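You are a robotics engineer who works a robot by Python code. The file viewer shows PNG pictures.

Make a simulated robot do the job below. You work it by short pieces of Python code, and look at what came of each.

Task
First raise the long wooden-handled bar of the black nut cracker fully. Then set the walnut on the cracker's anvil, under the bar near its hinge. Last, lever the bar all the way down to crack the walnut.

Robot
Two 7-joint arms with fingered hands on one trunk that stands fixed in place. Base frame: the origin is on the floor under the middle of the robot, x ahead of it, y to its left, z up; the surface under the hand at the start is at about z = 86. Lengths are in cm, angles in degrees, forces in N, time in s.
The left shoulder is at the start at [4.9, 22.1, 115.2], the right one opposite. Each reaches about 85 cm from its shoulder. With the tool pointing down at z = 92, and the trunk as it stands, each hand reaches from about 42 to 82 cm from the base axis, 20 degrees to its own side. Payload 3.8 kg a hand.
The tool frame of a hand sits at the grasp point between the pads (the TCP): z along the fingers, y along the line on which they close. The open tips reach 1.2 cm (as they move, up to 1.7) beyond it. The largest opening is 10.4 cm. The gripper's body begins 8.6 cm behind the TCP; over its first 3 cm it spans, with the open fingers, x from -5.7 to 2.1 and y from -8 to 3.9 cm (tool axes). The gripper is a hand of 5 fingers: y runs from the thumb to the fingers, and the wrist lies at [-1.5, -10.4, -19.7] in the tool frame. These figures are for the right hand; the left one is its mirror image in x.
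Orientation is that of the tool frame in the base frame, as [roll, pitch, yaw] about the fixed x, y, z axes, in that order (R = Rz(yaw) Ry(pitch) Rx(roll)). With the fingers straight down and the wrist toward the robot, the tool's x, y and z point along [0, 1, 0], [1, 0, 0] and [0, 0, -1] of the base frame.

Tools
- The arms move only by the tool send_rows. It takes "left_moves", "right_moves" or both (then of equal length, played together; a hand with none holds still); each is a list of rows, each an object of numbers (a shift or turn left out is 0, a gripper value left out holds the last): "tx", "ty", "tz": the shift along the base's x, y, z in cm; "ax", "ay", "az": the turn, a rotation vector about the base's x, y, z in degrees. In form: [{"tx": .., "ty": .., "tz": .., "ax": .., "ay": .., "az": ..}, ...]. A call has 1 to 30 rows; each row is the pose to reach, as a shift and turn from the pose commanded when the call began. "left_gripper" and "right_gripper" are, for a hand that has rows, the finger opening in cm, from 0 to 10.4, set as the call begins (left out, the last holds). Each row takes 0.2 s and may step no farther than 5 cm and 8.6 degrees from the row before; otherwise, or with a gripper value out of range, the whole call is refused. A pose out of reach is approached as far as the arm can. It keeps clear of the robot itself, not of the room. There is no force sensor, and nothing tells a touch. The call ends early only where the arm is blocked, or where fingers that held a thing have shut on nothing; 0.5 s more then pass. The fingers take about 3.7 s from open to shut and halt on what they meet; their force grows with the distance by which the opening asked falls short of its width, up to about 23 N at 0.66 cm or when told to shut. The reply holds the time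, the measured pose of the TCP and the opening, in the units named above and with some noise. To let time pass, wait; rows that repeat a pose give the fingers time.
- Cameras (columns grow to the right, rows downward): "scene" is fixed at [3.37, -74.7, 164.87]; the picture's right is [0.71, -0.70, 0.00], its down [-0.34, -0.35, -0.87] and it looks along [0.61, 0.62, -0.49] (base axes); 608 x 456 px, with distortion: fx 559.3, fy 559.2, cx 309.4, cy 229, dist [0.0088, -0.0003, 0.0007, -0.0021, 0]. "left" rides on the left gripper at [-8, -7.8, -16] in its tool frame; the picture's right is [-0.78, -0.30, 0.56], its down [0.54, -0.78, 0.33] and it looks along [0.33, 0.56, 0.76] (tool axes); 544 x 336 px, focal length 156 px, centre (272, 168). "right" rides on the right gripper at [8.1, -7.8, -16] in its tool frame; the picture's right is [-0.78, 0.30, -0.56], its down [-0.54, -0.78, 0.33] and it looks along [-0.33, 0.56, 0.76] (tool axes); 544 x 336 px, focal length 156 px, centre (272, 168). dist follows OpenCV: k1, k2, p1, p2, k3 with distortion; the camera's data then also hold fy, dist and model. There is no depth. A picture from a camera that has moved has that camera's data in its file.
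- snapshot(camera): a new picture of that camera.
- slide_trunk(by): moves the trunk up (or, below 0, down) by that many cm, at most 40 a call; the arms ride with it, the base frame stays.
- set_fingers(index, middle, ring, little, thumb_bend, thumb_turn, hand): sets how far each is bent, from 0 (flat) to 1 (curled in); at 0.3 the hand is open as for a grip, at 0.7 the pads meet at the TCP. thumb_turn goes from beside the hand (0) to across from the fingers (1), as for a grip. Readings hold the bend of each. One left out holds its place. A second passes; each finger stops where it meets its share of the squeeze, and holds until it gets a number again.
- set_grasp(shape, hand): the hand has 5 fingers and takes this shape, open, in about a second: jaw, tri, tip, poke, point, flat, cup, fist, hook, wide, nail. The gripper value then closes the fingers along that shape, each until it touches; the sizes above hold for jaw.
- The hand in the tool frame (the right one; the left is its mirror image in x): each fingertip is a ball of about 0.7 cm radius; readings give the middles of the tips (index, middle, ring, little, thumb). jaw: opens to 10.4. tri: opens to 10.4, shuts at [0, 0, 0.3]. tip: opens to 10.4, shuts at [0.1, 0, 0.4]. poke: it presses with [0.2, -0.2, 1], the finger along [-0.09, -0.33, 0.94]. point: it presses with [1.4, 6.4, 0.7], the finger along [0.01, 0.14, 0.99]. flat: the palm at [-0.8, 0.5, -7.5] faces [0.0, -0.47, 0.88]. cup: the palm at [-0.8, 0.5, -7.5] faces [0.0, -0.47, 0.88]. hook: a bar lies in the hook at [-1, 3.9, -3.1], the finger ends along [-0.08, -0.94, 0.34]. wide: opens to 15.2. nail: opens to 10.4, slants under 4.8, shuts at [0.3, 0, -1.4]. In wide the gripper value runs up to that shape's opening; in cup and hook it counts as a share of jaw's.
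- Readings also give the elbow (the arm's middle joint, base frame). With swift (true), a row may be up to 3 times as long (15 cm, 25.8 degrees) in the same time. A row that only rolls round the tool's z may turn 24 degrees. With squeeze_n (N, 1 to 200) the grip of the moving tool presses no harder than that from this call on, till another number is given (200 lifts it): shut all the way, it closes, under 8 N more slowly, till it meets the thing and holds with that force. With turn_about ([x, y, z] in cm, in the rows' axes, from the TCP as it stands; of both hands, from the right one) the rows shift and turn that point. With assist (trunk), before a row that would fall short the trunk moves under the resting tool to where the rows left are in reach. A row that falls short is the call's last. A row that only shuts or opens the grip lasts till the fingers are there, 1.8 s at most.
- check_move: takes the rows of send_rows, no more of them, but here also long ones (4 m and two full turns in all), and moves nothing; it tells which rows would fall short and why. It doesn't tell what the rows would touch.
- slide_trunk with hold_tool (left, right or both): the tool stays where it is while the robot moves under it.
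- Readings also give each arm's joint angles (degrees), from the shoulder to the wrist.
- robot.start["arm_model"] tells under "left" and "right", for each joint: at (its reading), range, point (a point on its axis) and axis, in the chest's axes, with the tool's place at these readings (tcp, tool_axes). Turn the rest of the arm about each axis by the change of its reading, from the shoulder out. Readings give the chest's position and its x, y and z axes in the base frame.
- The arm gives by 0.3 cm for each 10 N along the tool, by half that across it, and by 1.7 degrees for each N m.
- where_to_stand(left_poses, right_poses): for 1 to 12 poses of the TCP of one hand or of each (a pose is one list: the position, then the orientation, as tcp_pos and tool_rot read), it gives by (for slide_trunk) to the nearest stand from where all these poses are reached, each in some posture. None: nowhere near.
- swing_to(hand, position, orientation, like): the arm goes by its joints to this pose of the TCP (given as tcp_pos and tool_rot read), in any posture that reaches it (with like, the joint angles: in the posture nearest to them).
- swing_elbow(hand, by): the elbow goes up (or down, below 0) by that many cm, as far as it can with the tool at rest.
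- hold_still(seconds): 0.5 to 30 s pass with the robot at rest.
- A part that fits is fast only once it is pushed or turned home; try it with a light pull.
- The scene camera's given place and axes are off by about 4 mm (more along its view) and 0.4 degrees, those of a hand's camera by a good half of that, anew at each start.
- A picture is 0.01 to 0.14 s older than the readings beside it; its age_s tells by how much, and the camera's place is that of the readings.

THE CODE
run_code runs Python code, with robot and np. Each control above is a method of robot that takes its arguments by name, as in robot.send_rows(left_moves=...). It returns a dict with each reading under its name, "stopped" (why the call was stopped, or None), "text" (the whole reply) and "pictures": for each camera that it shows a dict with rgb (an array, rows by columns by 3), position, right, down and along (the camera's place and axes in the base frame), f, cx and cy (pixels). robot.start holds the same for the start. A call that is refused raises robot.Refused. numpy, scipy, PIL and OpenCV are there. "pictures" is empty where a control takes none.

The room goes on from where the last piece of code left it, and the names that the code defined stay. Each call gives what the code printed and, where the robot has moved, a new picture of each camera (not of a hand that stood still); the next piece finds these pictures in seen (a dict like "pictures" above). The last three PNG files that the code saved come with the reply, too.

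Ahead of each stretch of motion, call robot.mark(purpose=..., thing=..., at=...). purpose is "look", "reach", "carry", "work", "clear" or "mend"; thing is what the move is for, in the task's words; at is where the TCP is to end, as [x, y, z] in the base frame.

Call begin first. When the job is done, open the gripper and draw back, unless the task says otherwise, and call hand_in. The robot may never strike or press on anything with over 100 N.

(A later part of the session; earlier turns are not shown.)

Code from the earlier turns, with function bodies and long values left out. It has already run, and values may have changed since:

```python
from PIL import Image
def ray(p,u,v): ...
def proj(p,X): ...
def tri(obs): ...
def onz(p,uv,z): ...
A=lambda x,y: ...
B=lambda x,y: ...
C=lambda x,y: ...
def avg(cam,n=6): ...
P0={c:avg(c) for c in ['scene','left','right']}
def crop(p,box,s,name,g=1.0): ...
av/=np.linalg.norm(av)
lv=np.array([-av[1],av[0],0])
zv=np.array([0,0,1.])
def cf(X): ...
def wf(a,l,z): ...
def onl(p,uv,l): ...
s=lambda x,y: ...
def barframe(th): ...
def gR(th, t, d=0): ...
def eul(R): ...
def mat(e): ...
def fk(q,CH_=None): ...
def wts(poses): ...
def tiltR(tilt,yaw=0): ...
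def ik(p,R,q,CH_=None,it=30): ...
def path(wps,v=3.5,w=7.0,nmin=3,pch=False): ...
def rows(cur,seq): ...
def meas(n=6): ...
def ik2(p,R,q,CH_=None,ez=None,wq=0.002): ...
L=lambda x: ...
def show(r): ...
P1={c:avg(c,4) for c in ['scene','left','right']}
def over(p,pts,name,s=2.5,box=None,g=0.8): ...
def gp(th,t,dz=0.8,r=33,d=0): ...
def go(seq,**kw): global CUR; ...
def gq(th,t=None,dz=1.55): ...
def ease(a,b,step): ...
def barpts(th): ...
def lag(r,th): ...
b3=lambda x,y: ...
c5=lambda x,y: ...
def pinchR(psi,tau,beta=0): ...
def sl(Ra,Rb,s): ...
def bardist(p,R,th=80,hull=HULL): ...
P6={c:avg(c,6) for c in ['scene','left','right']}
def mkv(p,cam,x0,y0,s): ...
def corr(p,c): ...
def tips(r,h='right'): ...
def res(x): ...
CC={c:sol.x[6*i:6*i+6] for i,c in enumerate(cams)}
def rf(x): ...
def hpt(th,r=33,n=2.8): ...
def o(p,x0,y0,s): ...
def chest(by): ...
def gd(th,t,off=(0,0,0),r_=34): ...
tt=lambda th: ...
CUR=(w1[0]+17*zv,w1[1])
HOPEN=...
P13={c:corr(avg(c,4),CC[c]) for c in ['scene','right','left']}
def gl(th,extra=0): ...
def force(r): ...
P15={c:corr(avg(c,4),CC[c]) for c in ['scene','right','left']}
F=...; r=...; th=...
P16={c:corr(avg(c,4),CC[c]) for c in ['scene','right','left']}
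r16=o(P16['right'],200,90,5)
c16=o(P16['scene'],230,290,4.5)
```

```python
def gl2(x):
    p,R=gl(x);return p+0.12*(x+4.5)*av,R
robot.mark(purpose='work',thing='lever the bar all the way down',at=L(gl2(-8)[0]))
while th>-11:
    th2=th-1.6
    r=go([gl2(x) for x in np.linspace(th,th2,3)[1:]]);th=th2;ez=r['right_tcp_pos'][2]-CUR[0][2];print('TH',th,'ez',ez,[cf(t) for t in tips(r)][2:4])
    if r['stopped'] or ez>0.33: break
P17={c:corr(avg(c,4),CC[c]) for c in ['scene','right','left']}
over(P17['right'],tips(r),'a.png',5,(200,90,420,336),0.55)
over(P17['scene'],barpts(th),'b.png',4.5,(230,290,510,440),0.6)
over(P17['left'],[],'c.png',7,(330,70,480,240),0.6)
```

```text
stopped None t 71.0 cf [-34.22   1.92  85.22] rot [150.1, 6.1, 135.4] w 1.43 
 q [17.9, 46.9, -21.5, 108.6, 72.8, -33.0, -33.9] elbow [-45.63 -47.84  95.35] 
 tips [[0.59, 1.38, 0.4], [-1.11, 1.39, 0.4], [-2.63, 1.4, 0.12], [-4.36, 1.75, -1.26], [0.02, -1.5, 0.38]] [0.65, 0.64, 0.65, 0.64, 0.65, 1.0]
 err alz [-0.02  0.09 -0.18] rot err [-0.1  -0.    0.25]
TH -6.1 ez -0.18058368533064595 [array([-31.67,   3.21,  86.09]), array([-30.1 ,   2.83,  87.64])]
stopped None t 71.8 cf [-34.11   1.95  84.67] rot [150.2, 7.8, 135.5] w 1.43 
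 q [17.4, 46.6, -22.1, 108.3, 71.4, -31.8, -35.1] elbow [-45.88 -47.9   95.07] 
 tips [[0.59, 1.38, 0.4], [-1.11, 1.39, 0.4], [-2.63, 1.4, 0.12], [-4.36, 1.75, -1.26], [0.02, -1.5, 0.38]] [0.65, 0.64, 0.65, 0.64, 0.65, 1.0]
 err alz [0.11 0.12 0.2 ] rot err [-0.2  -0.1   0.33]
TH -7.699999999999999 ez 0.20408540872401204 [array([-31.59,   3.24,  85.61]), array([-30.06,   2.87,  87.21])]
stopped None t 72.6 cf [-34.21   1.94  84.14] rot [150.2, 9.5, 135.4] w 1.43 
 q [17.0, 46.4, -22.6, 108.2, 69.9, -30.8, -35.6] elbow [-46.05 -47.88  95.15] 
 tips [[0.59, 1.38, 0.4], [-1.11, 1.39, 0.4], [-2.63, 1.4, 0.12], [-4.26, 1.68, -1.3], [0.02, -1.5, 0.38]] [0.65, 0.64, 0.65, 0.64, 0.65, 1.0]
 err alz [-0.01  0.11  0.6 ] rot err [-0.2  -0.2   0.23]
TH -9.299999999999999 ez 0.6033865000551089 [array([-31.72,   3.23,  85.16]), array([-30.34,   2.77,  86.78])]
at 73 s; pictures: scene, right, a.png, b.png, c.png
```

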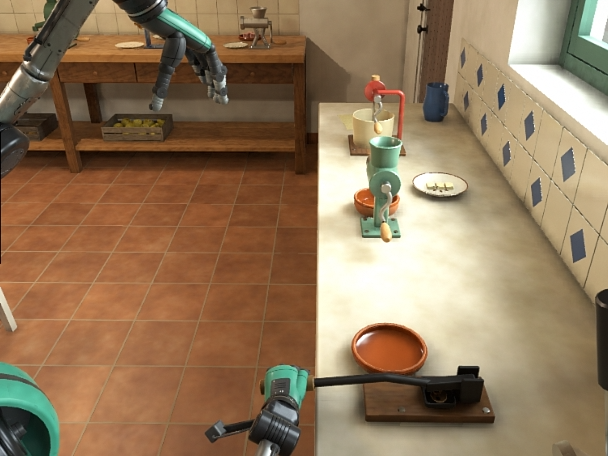

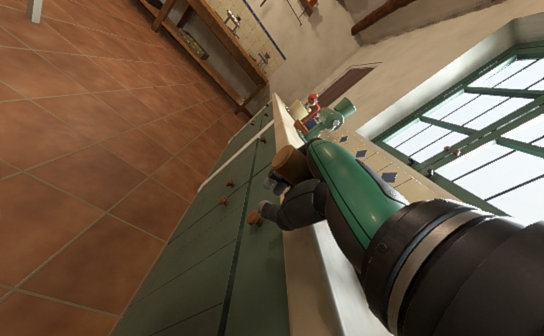

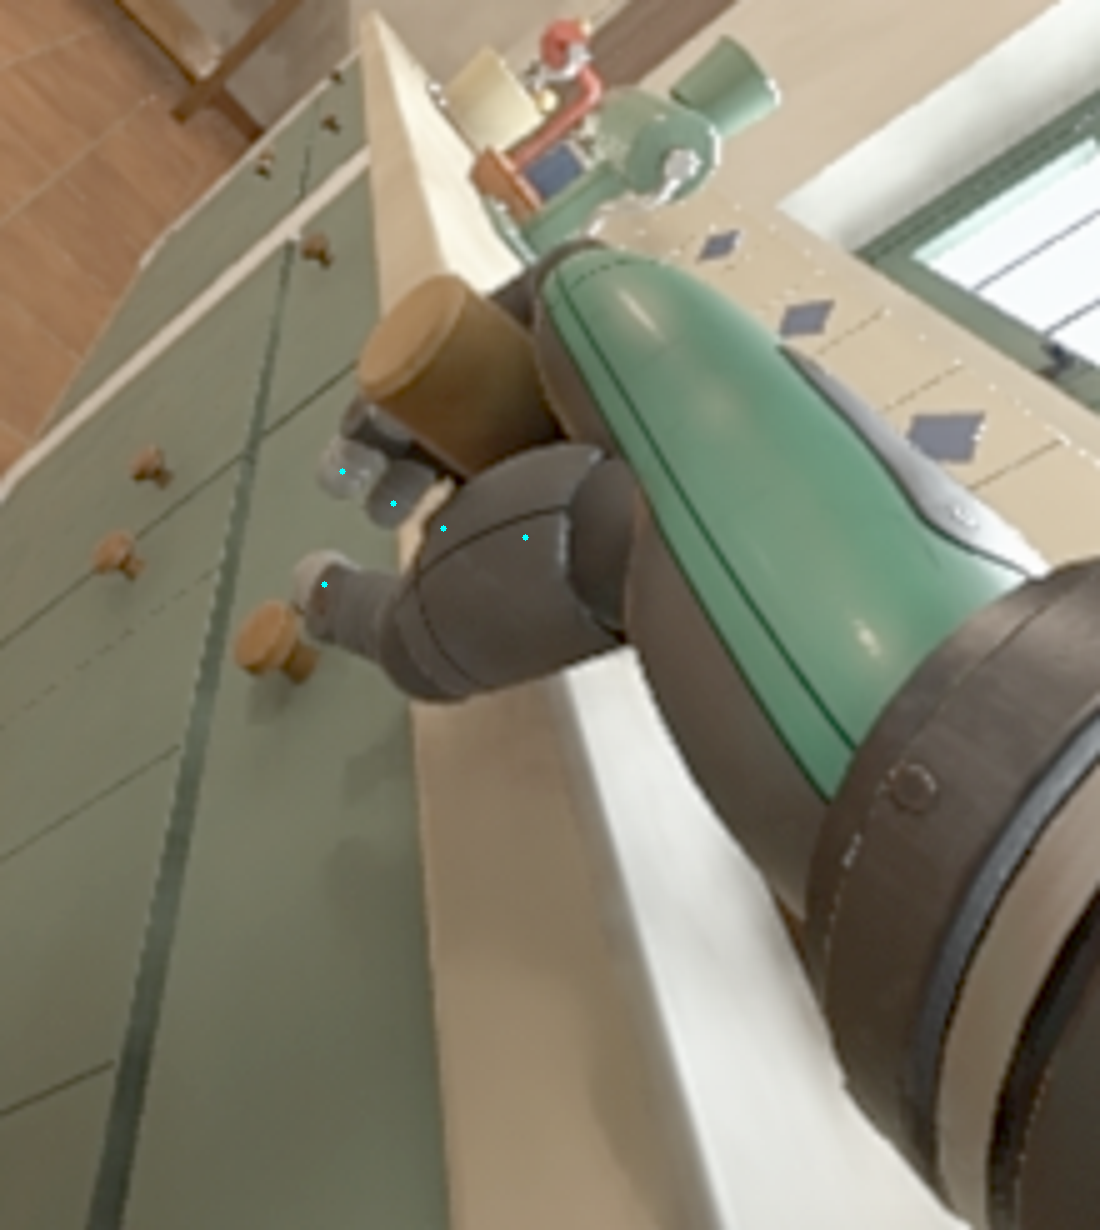

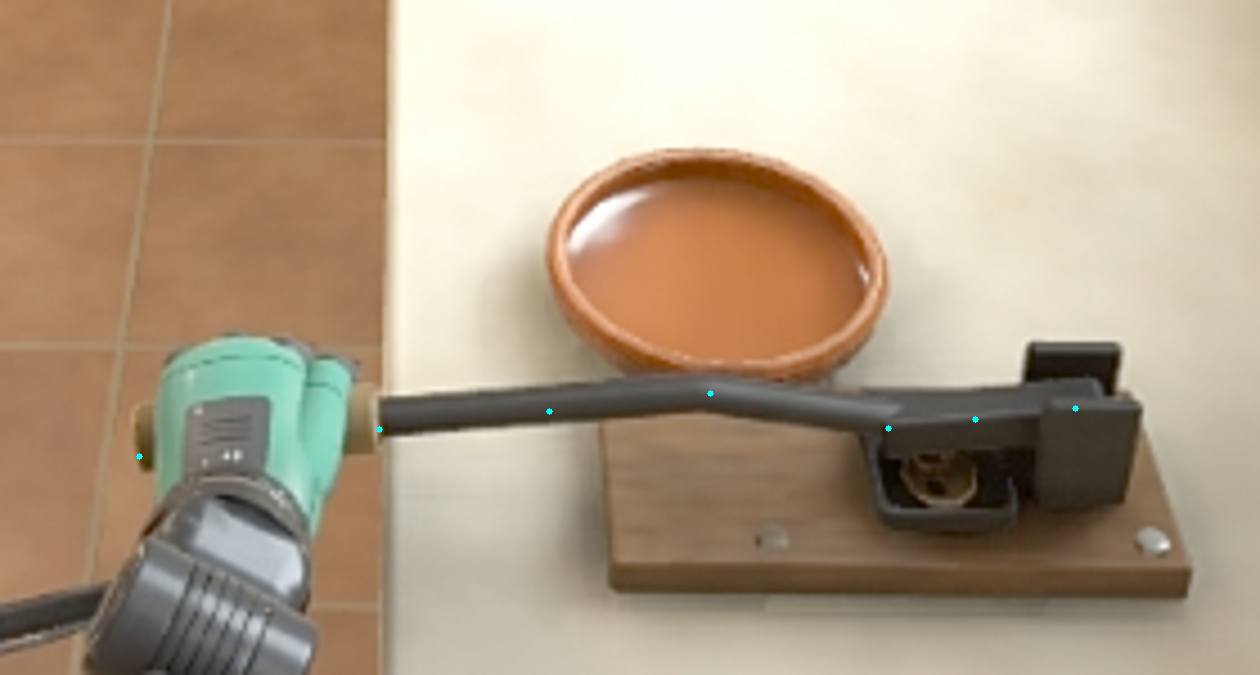

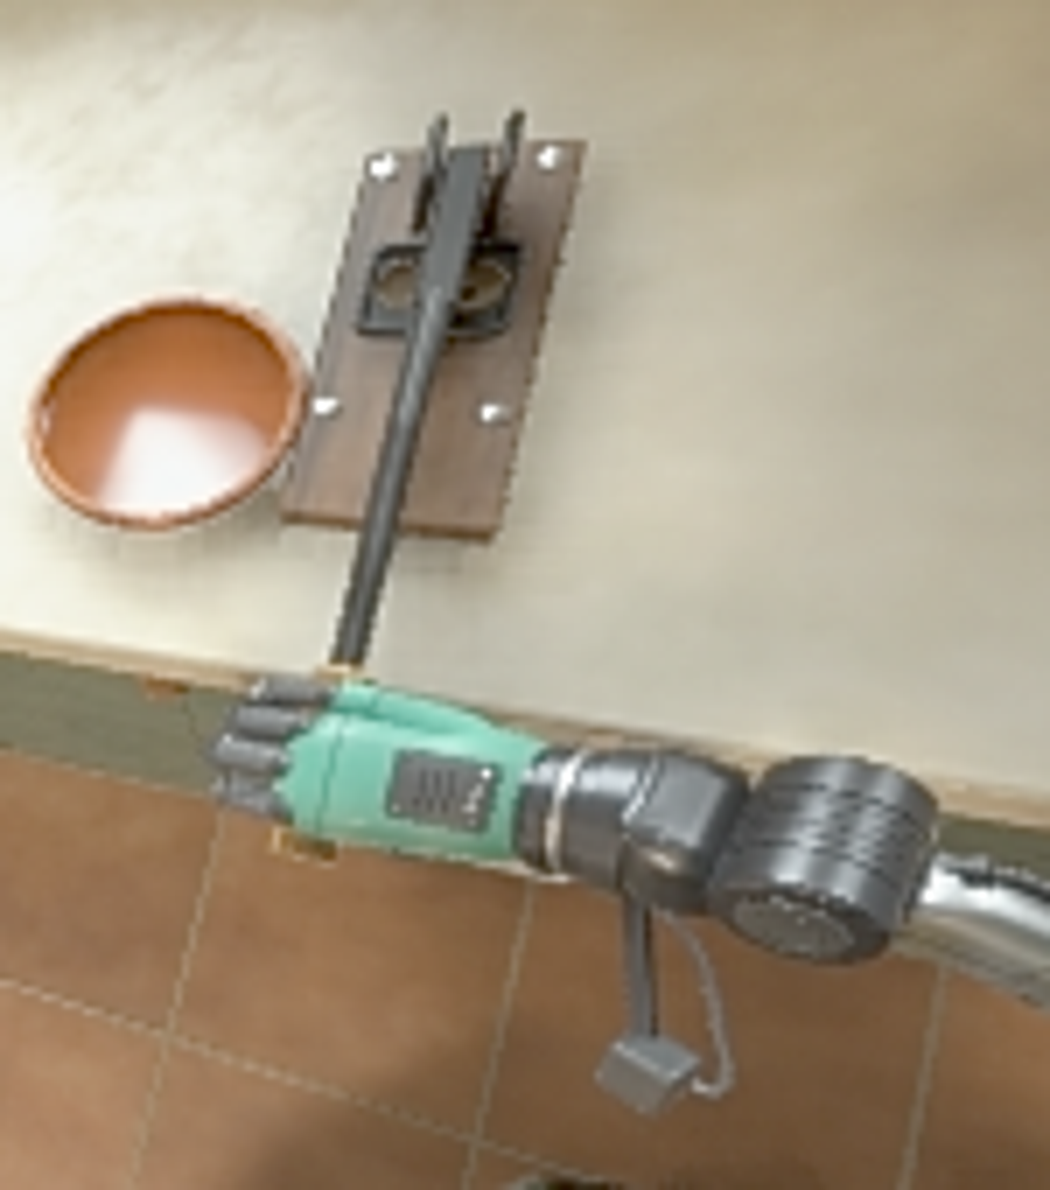

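```python
def rodrow(p):
    g=p['rgb'].astype(float).mean(2)[355:400,322:345].mean(1);bg=np.median(g);w=np.clip((bg*0.85-g),0,None)
    return 355+(w*np.arange(len(g))).sum()/w.sum()
r=go([(CUR[0]-h*zv,CUR[1]) for h in (0.25,0.5)])
P18={c:corr(avg(c,4),CC[c]) for c in ['scene']}
print('F',force(r),[round(rodrow(p['scene']),2) for p in (P0,P15,P16,P17,P18)])
```

```text
stopped None t 73.3 cf [-34.21   1.97  84.09] rot [150.2, 9.6, 135.5] w 1.43 
 q [17.2, 46.4, -22.7, 108.0, 70.0, -30.9, -35.9] elbow [-46.05 -47.88  95.15] 
 tips [[0.59, 1.38, 0.4], [-1.11, 1.39, 0.4], [-2.63, 1.4, 0.12], [-4.27, 1.63, -1.21], [0.02, -1.5, 0.38]] [0.65, 0.64, 0.65, 0.64, 0.65, 1.0]
 err alz [-0.01  0.14  1.05] rot err [-0.2  -0.3   0.33]
F 51.97381027979129 [np.float64(368.55), np.float64(368.83), np.float64(376.25), np.float64(381.09), np.float64(381.09)]
at 73 s; pictures: scene
```

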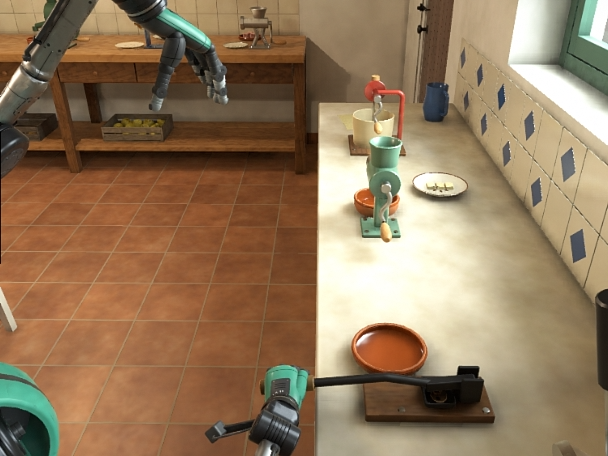

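```python
p0,R0=CUR
ds=[0.3,0.7,1.2,1.8,2.4,3.1,4.0,5.3,7,9.2,11.7,14.2,16.3,17.6,18.2]
s5=[(p0-d*R0[:,2]+min(d,1.2)*0.4*lv-max(0,d-9)*0.3*av+max(0,d-9)*0.3*lv,R0) for d in ds]
robot.mark(purpose='clear',thing='wooden handle of the bar',at=L(s5[-1][0]))
t=robot.check_move(right_moves=rows(CUR,s5))['text'];print(t)
if t.startswith('every'):
    r=go(s5,right_gripper=10.4)
P19={c:corr(avg(c,6),CC[c]) for c in ['scene','right','left']}
print(rodrow(P19['scene']))
over(P19['scene'],[],'a.png',4.5,(230,290,510,440),0.6)
over(P19['right'],[],'b.png',6,(200,170,400,336),0.55)
d=np.abs(P19['scene']['rgb'].astype(int)-P0['scene']['rgb']).max(2);Image.fromarray(np.clip(d*3,0,255).astype(np.uint8)).resize((1216,912)).save('c.png')
```

```text
every row is in reach
right fingertips at the last pose, as now bent (base frame): [[46.9, -14.4, 98.8], [48.1, -15.6, 99.1], [49.1, -16.8, 99.6], [49.7, -18.0, 101.1], [45.7, -16.8, 97.6]]
stopped None t 76.7 cf [-39.47  -4.07  98.56] rot [149.9, 9.4, 134.9] w 10.39 
 q [5.6, 62.1, -0.2, 135.8, 67.1, -40.5, -9.1] elbow [-44.53 -54.27 101.8 ] 
 tips [[0.64, 5.84, 0.33], [-1.16, 5.85, 0.43], [-2.77, 5.93, -0.03], [-4.38, 5.73, -1.91], [-0.06, -5.89, 0.21]] [0.3, 0.3, 0.3, 0.3, 0.3, 0.97]
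 err alz [ 0.03 -0.04 -0.03] rot err [ 0.1  -0.1  -0.23]
381.0578544767522
at 77 s; pictures: scene, right, a.png, b.png, c.png
```

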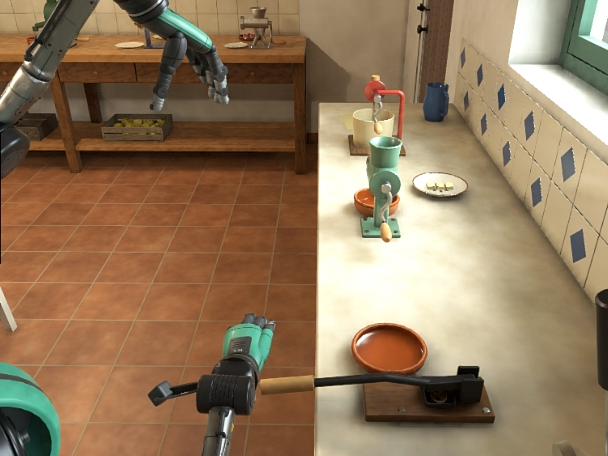

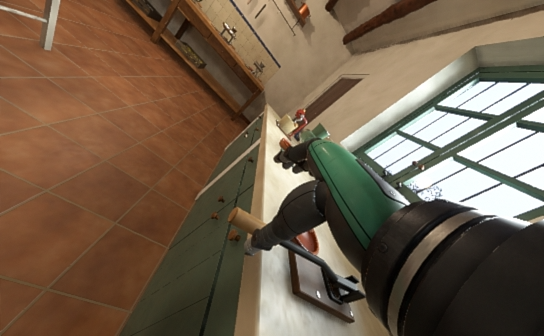

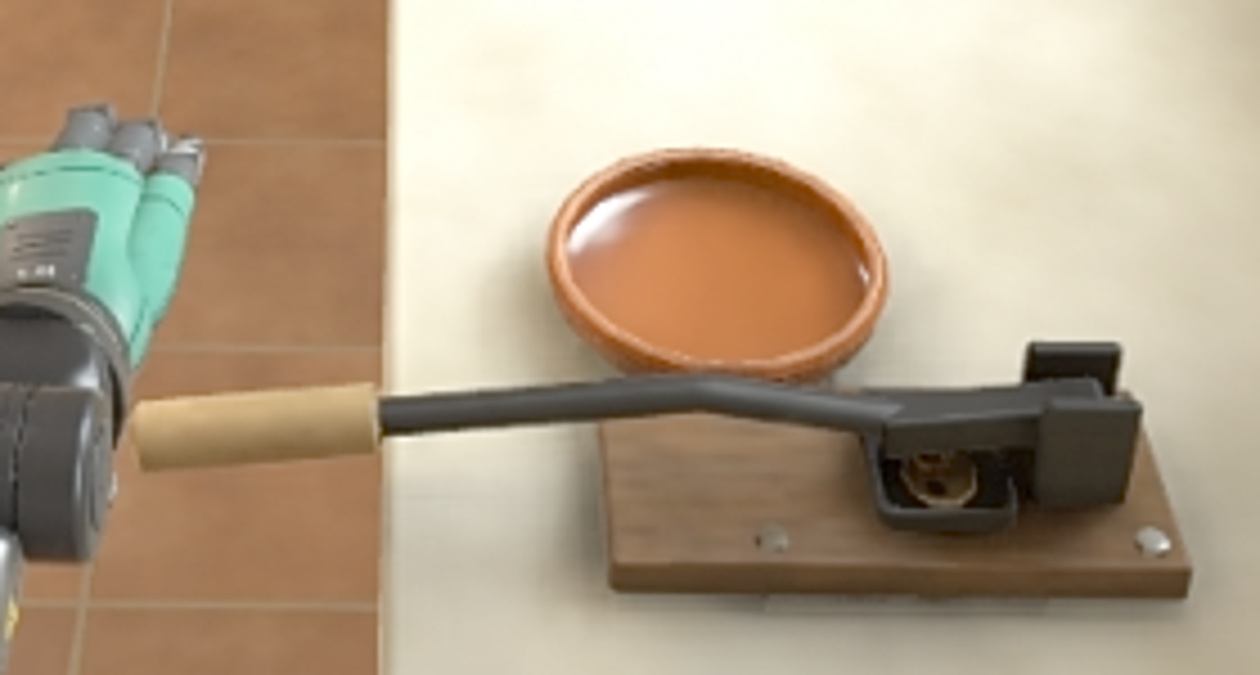

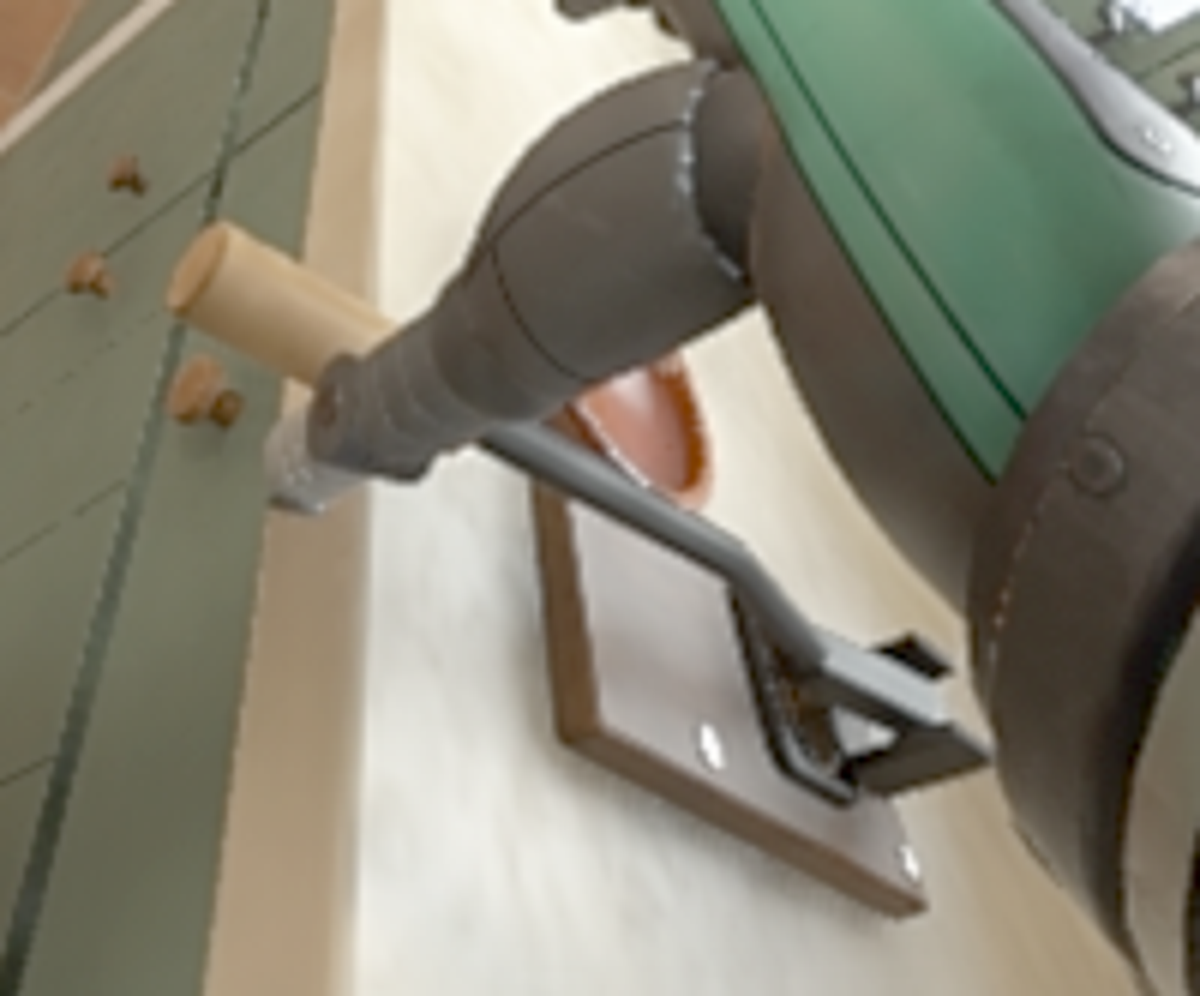

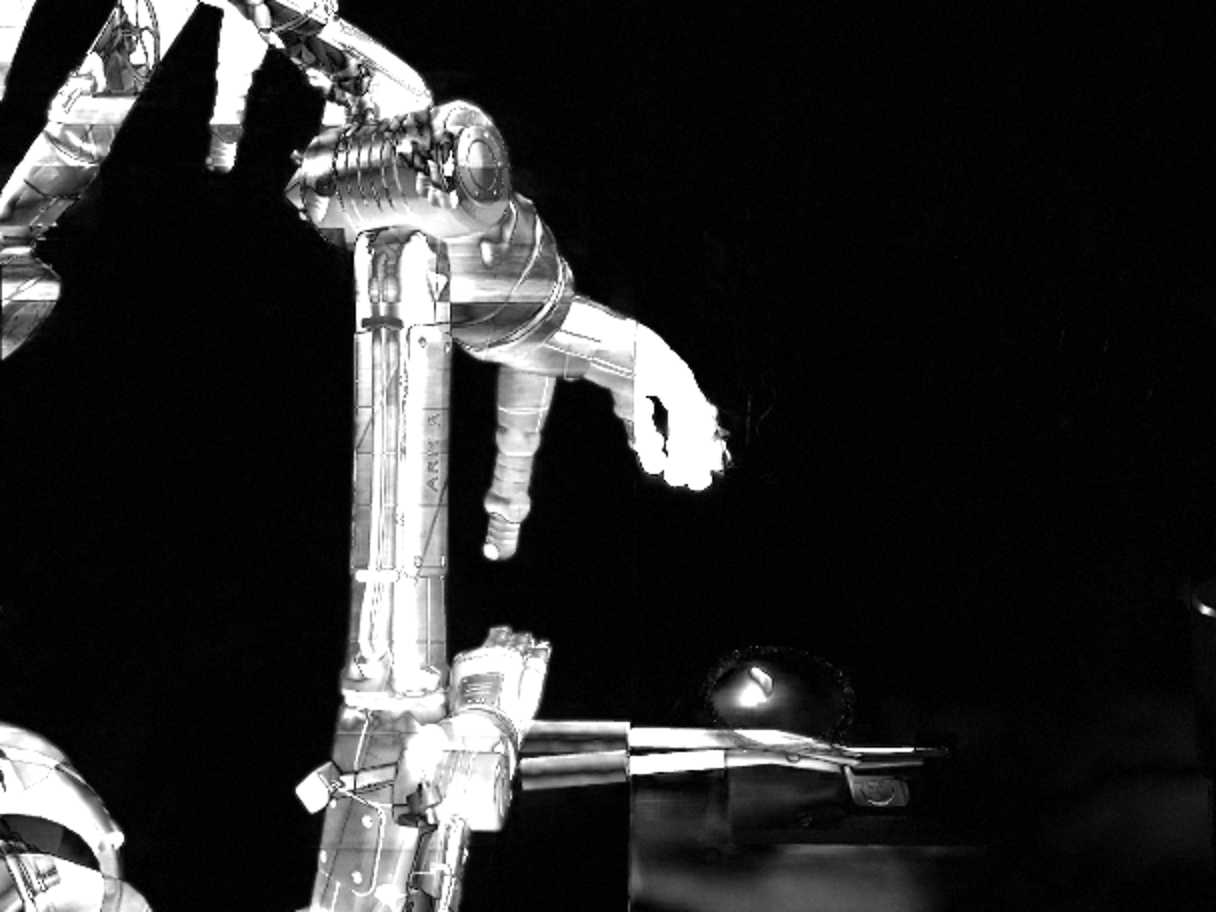

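```python
ims=[np.array(crop(p['scene'],(570,275,608,400),7,'x.png',0.6)) for p in (P0,P1,P6,P13,P19)]
Image.fromarray(np.hstack(ims)).save('x.png')
print(bardist(*CUR,-7.7,HOPEN))
```

```text
8.470045155568565
at 77 s; pictures: x.png
```

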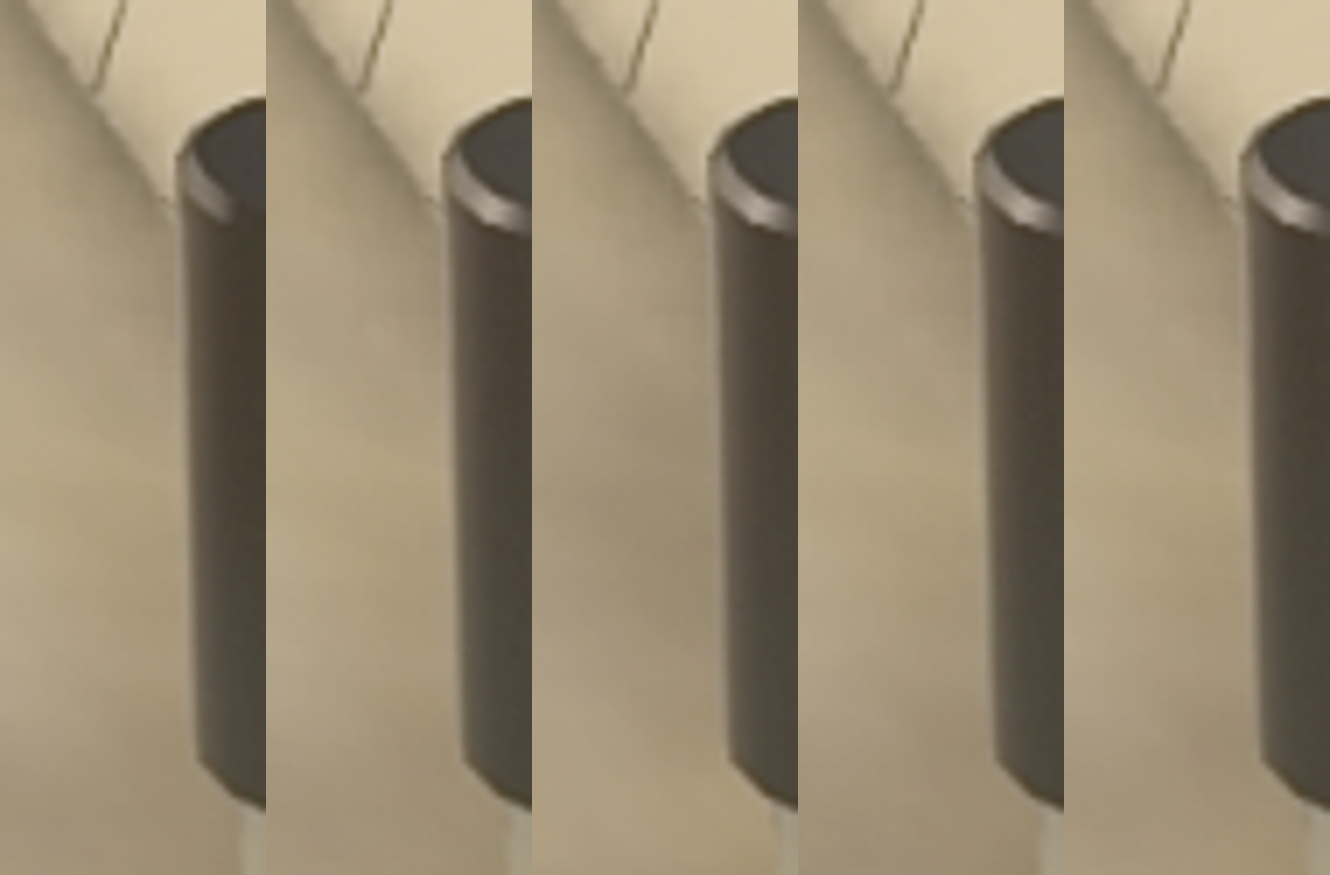

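Request:
hand_in()

```text
Handed in.
```

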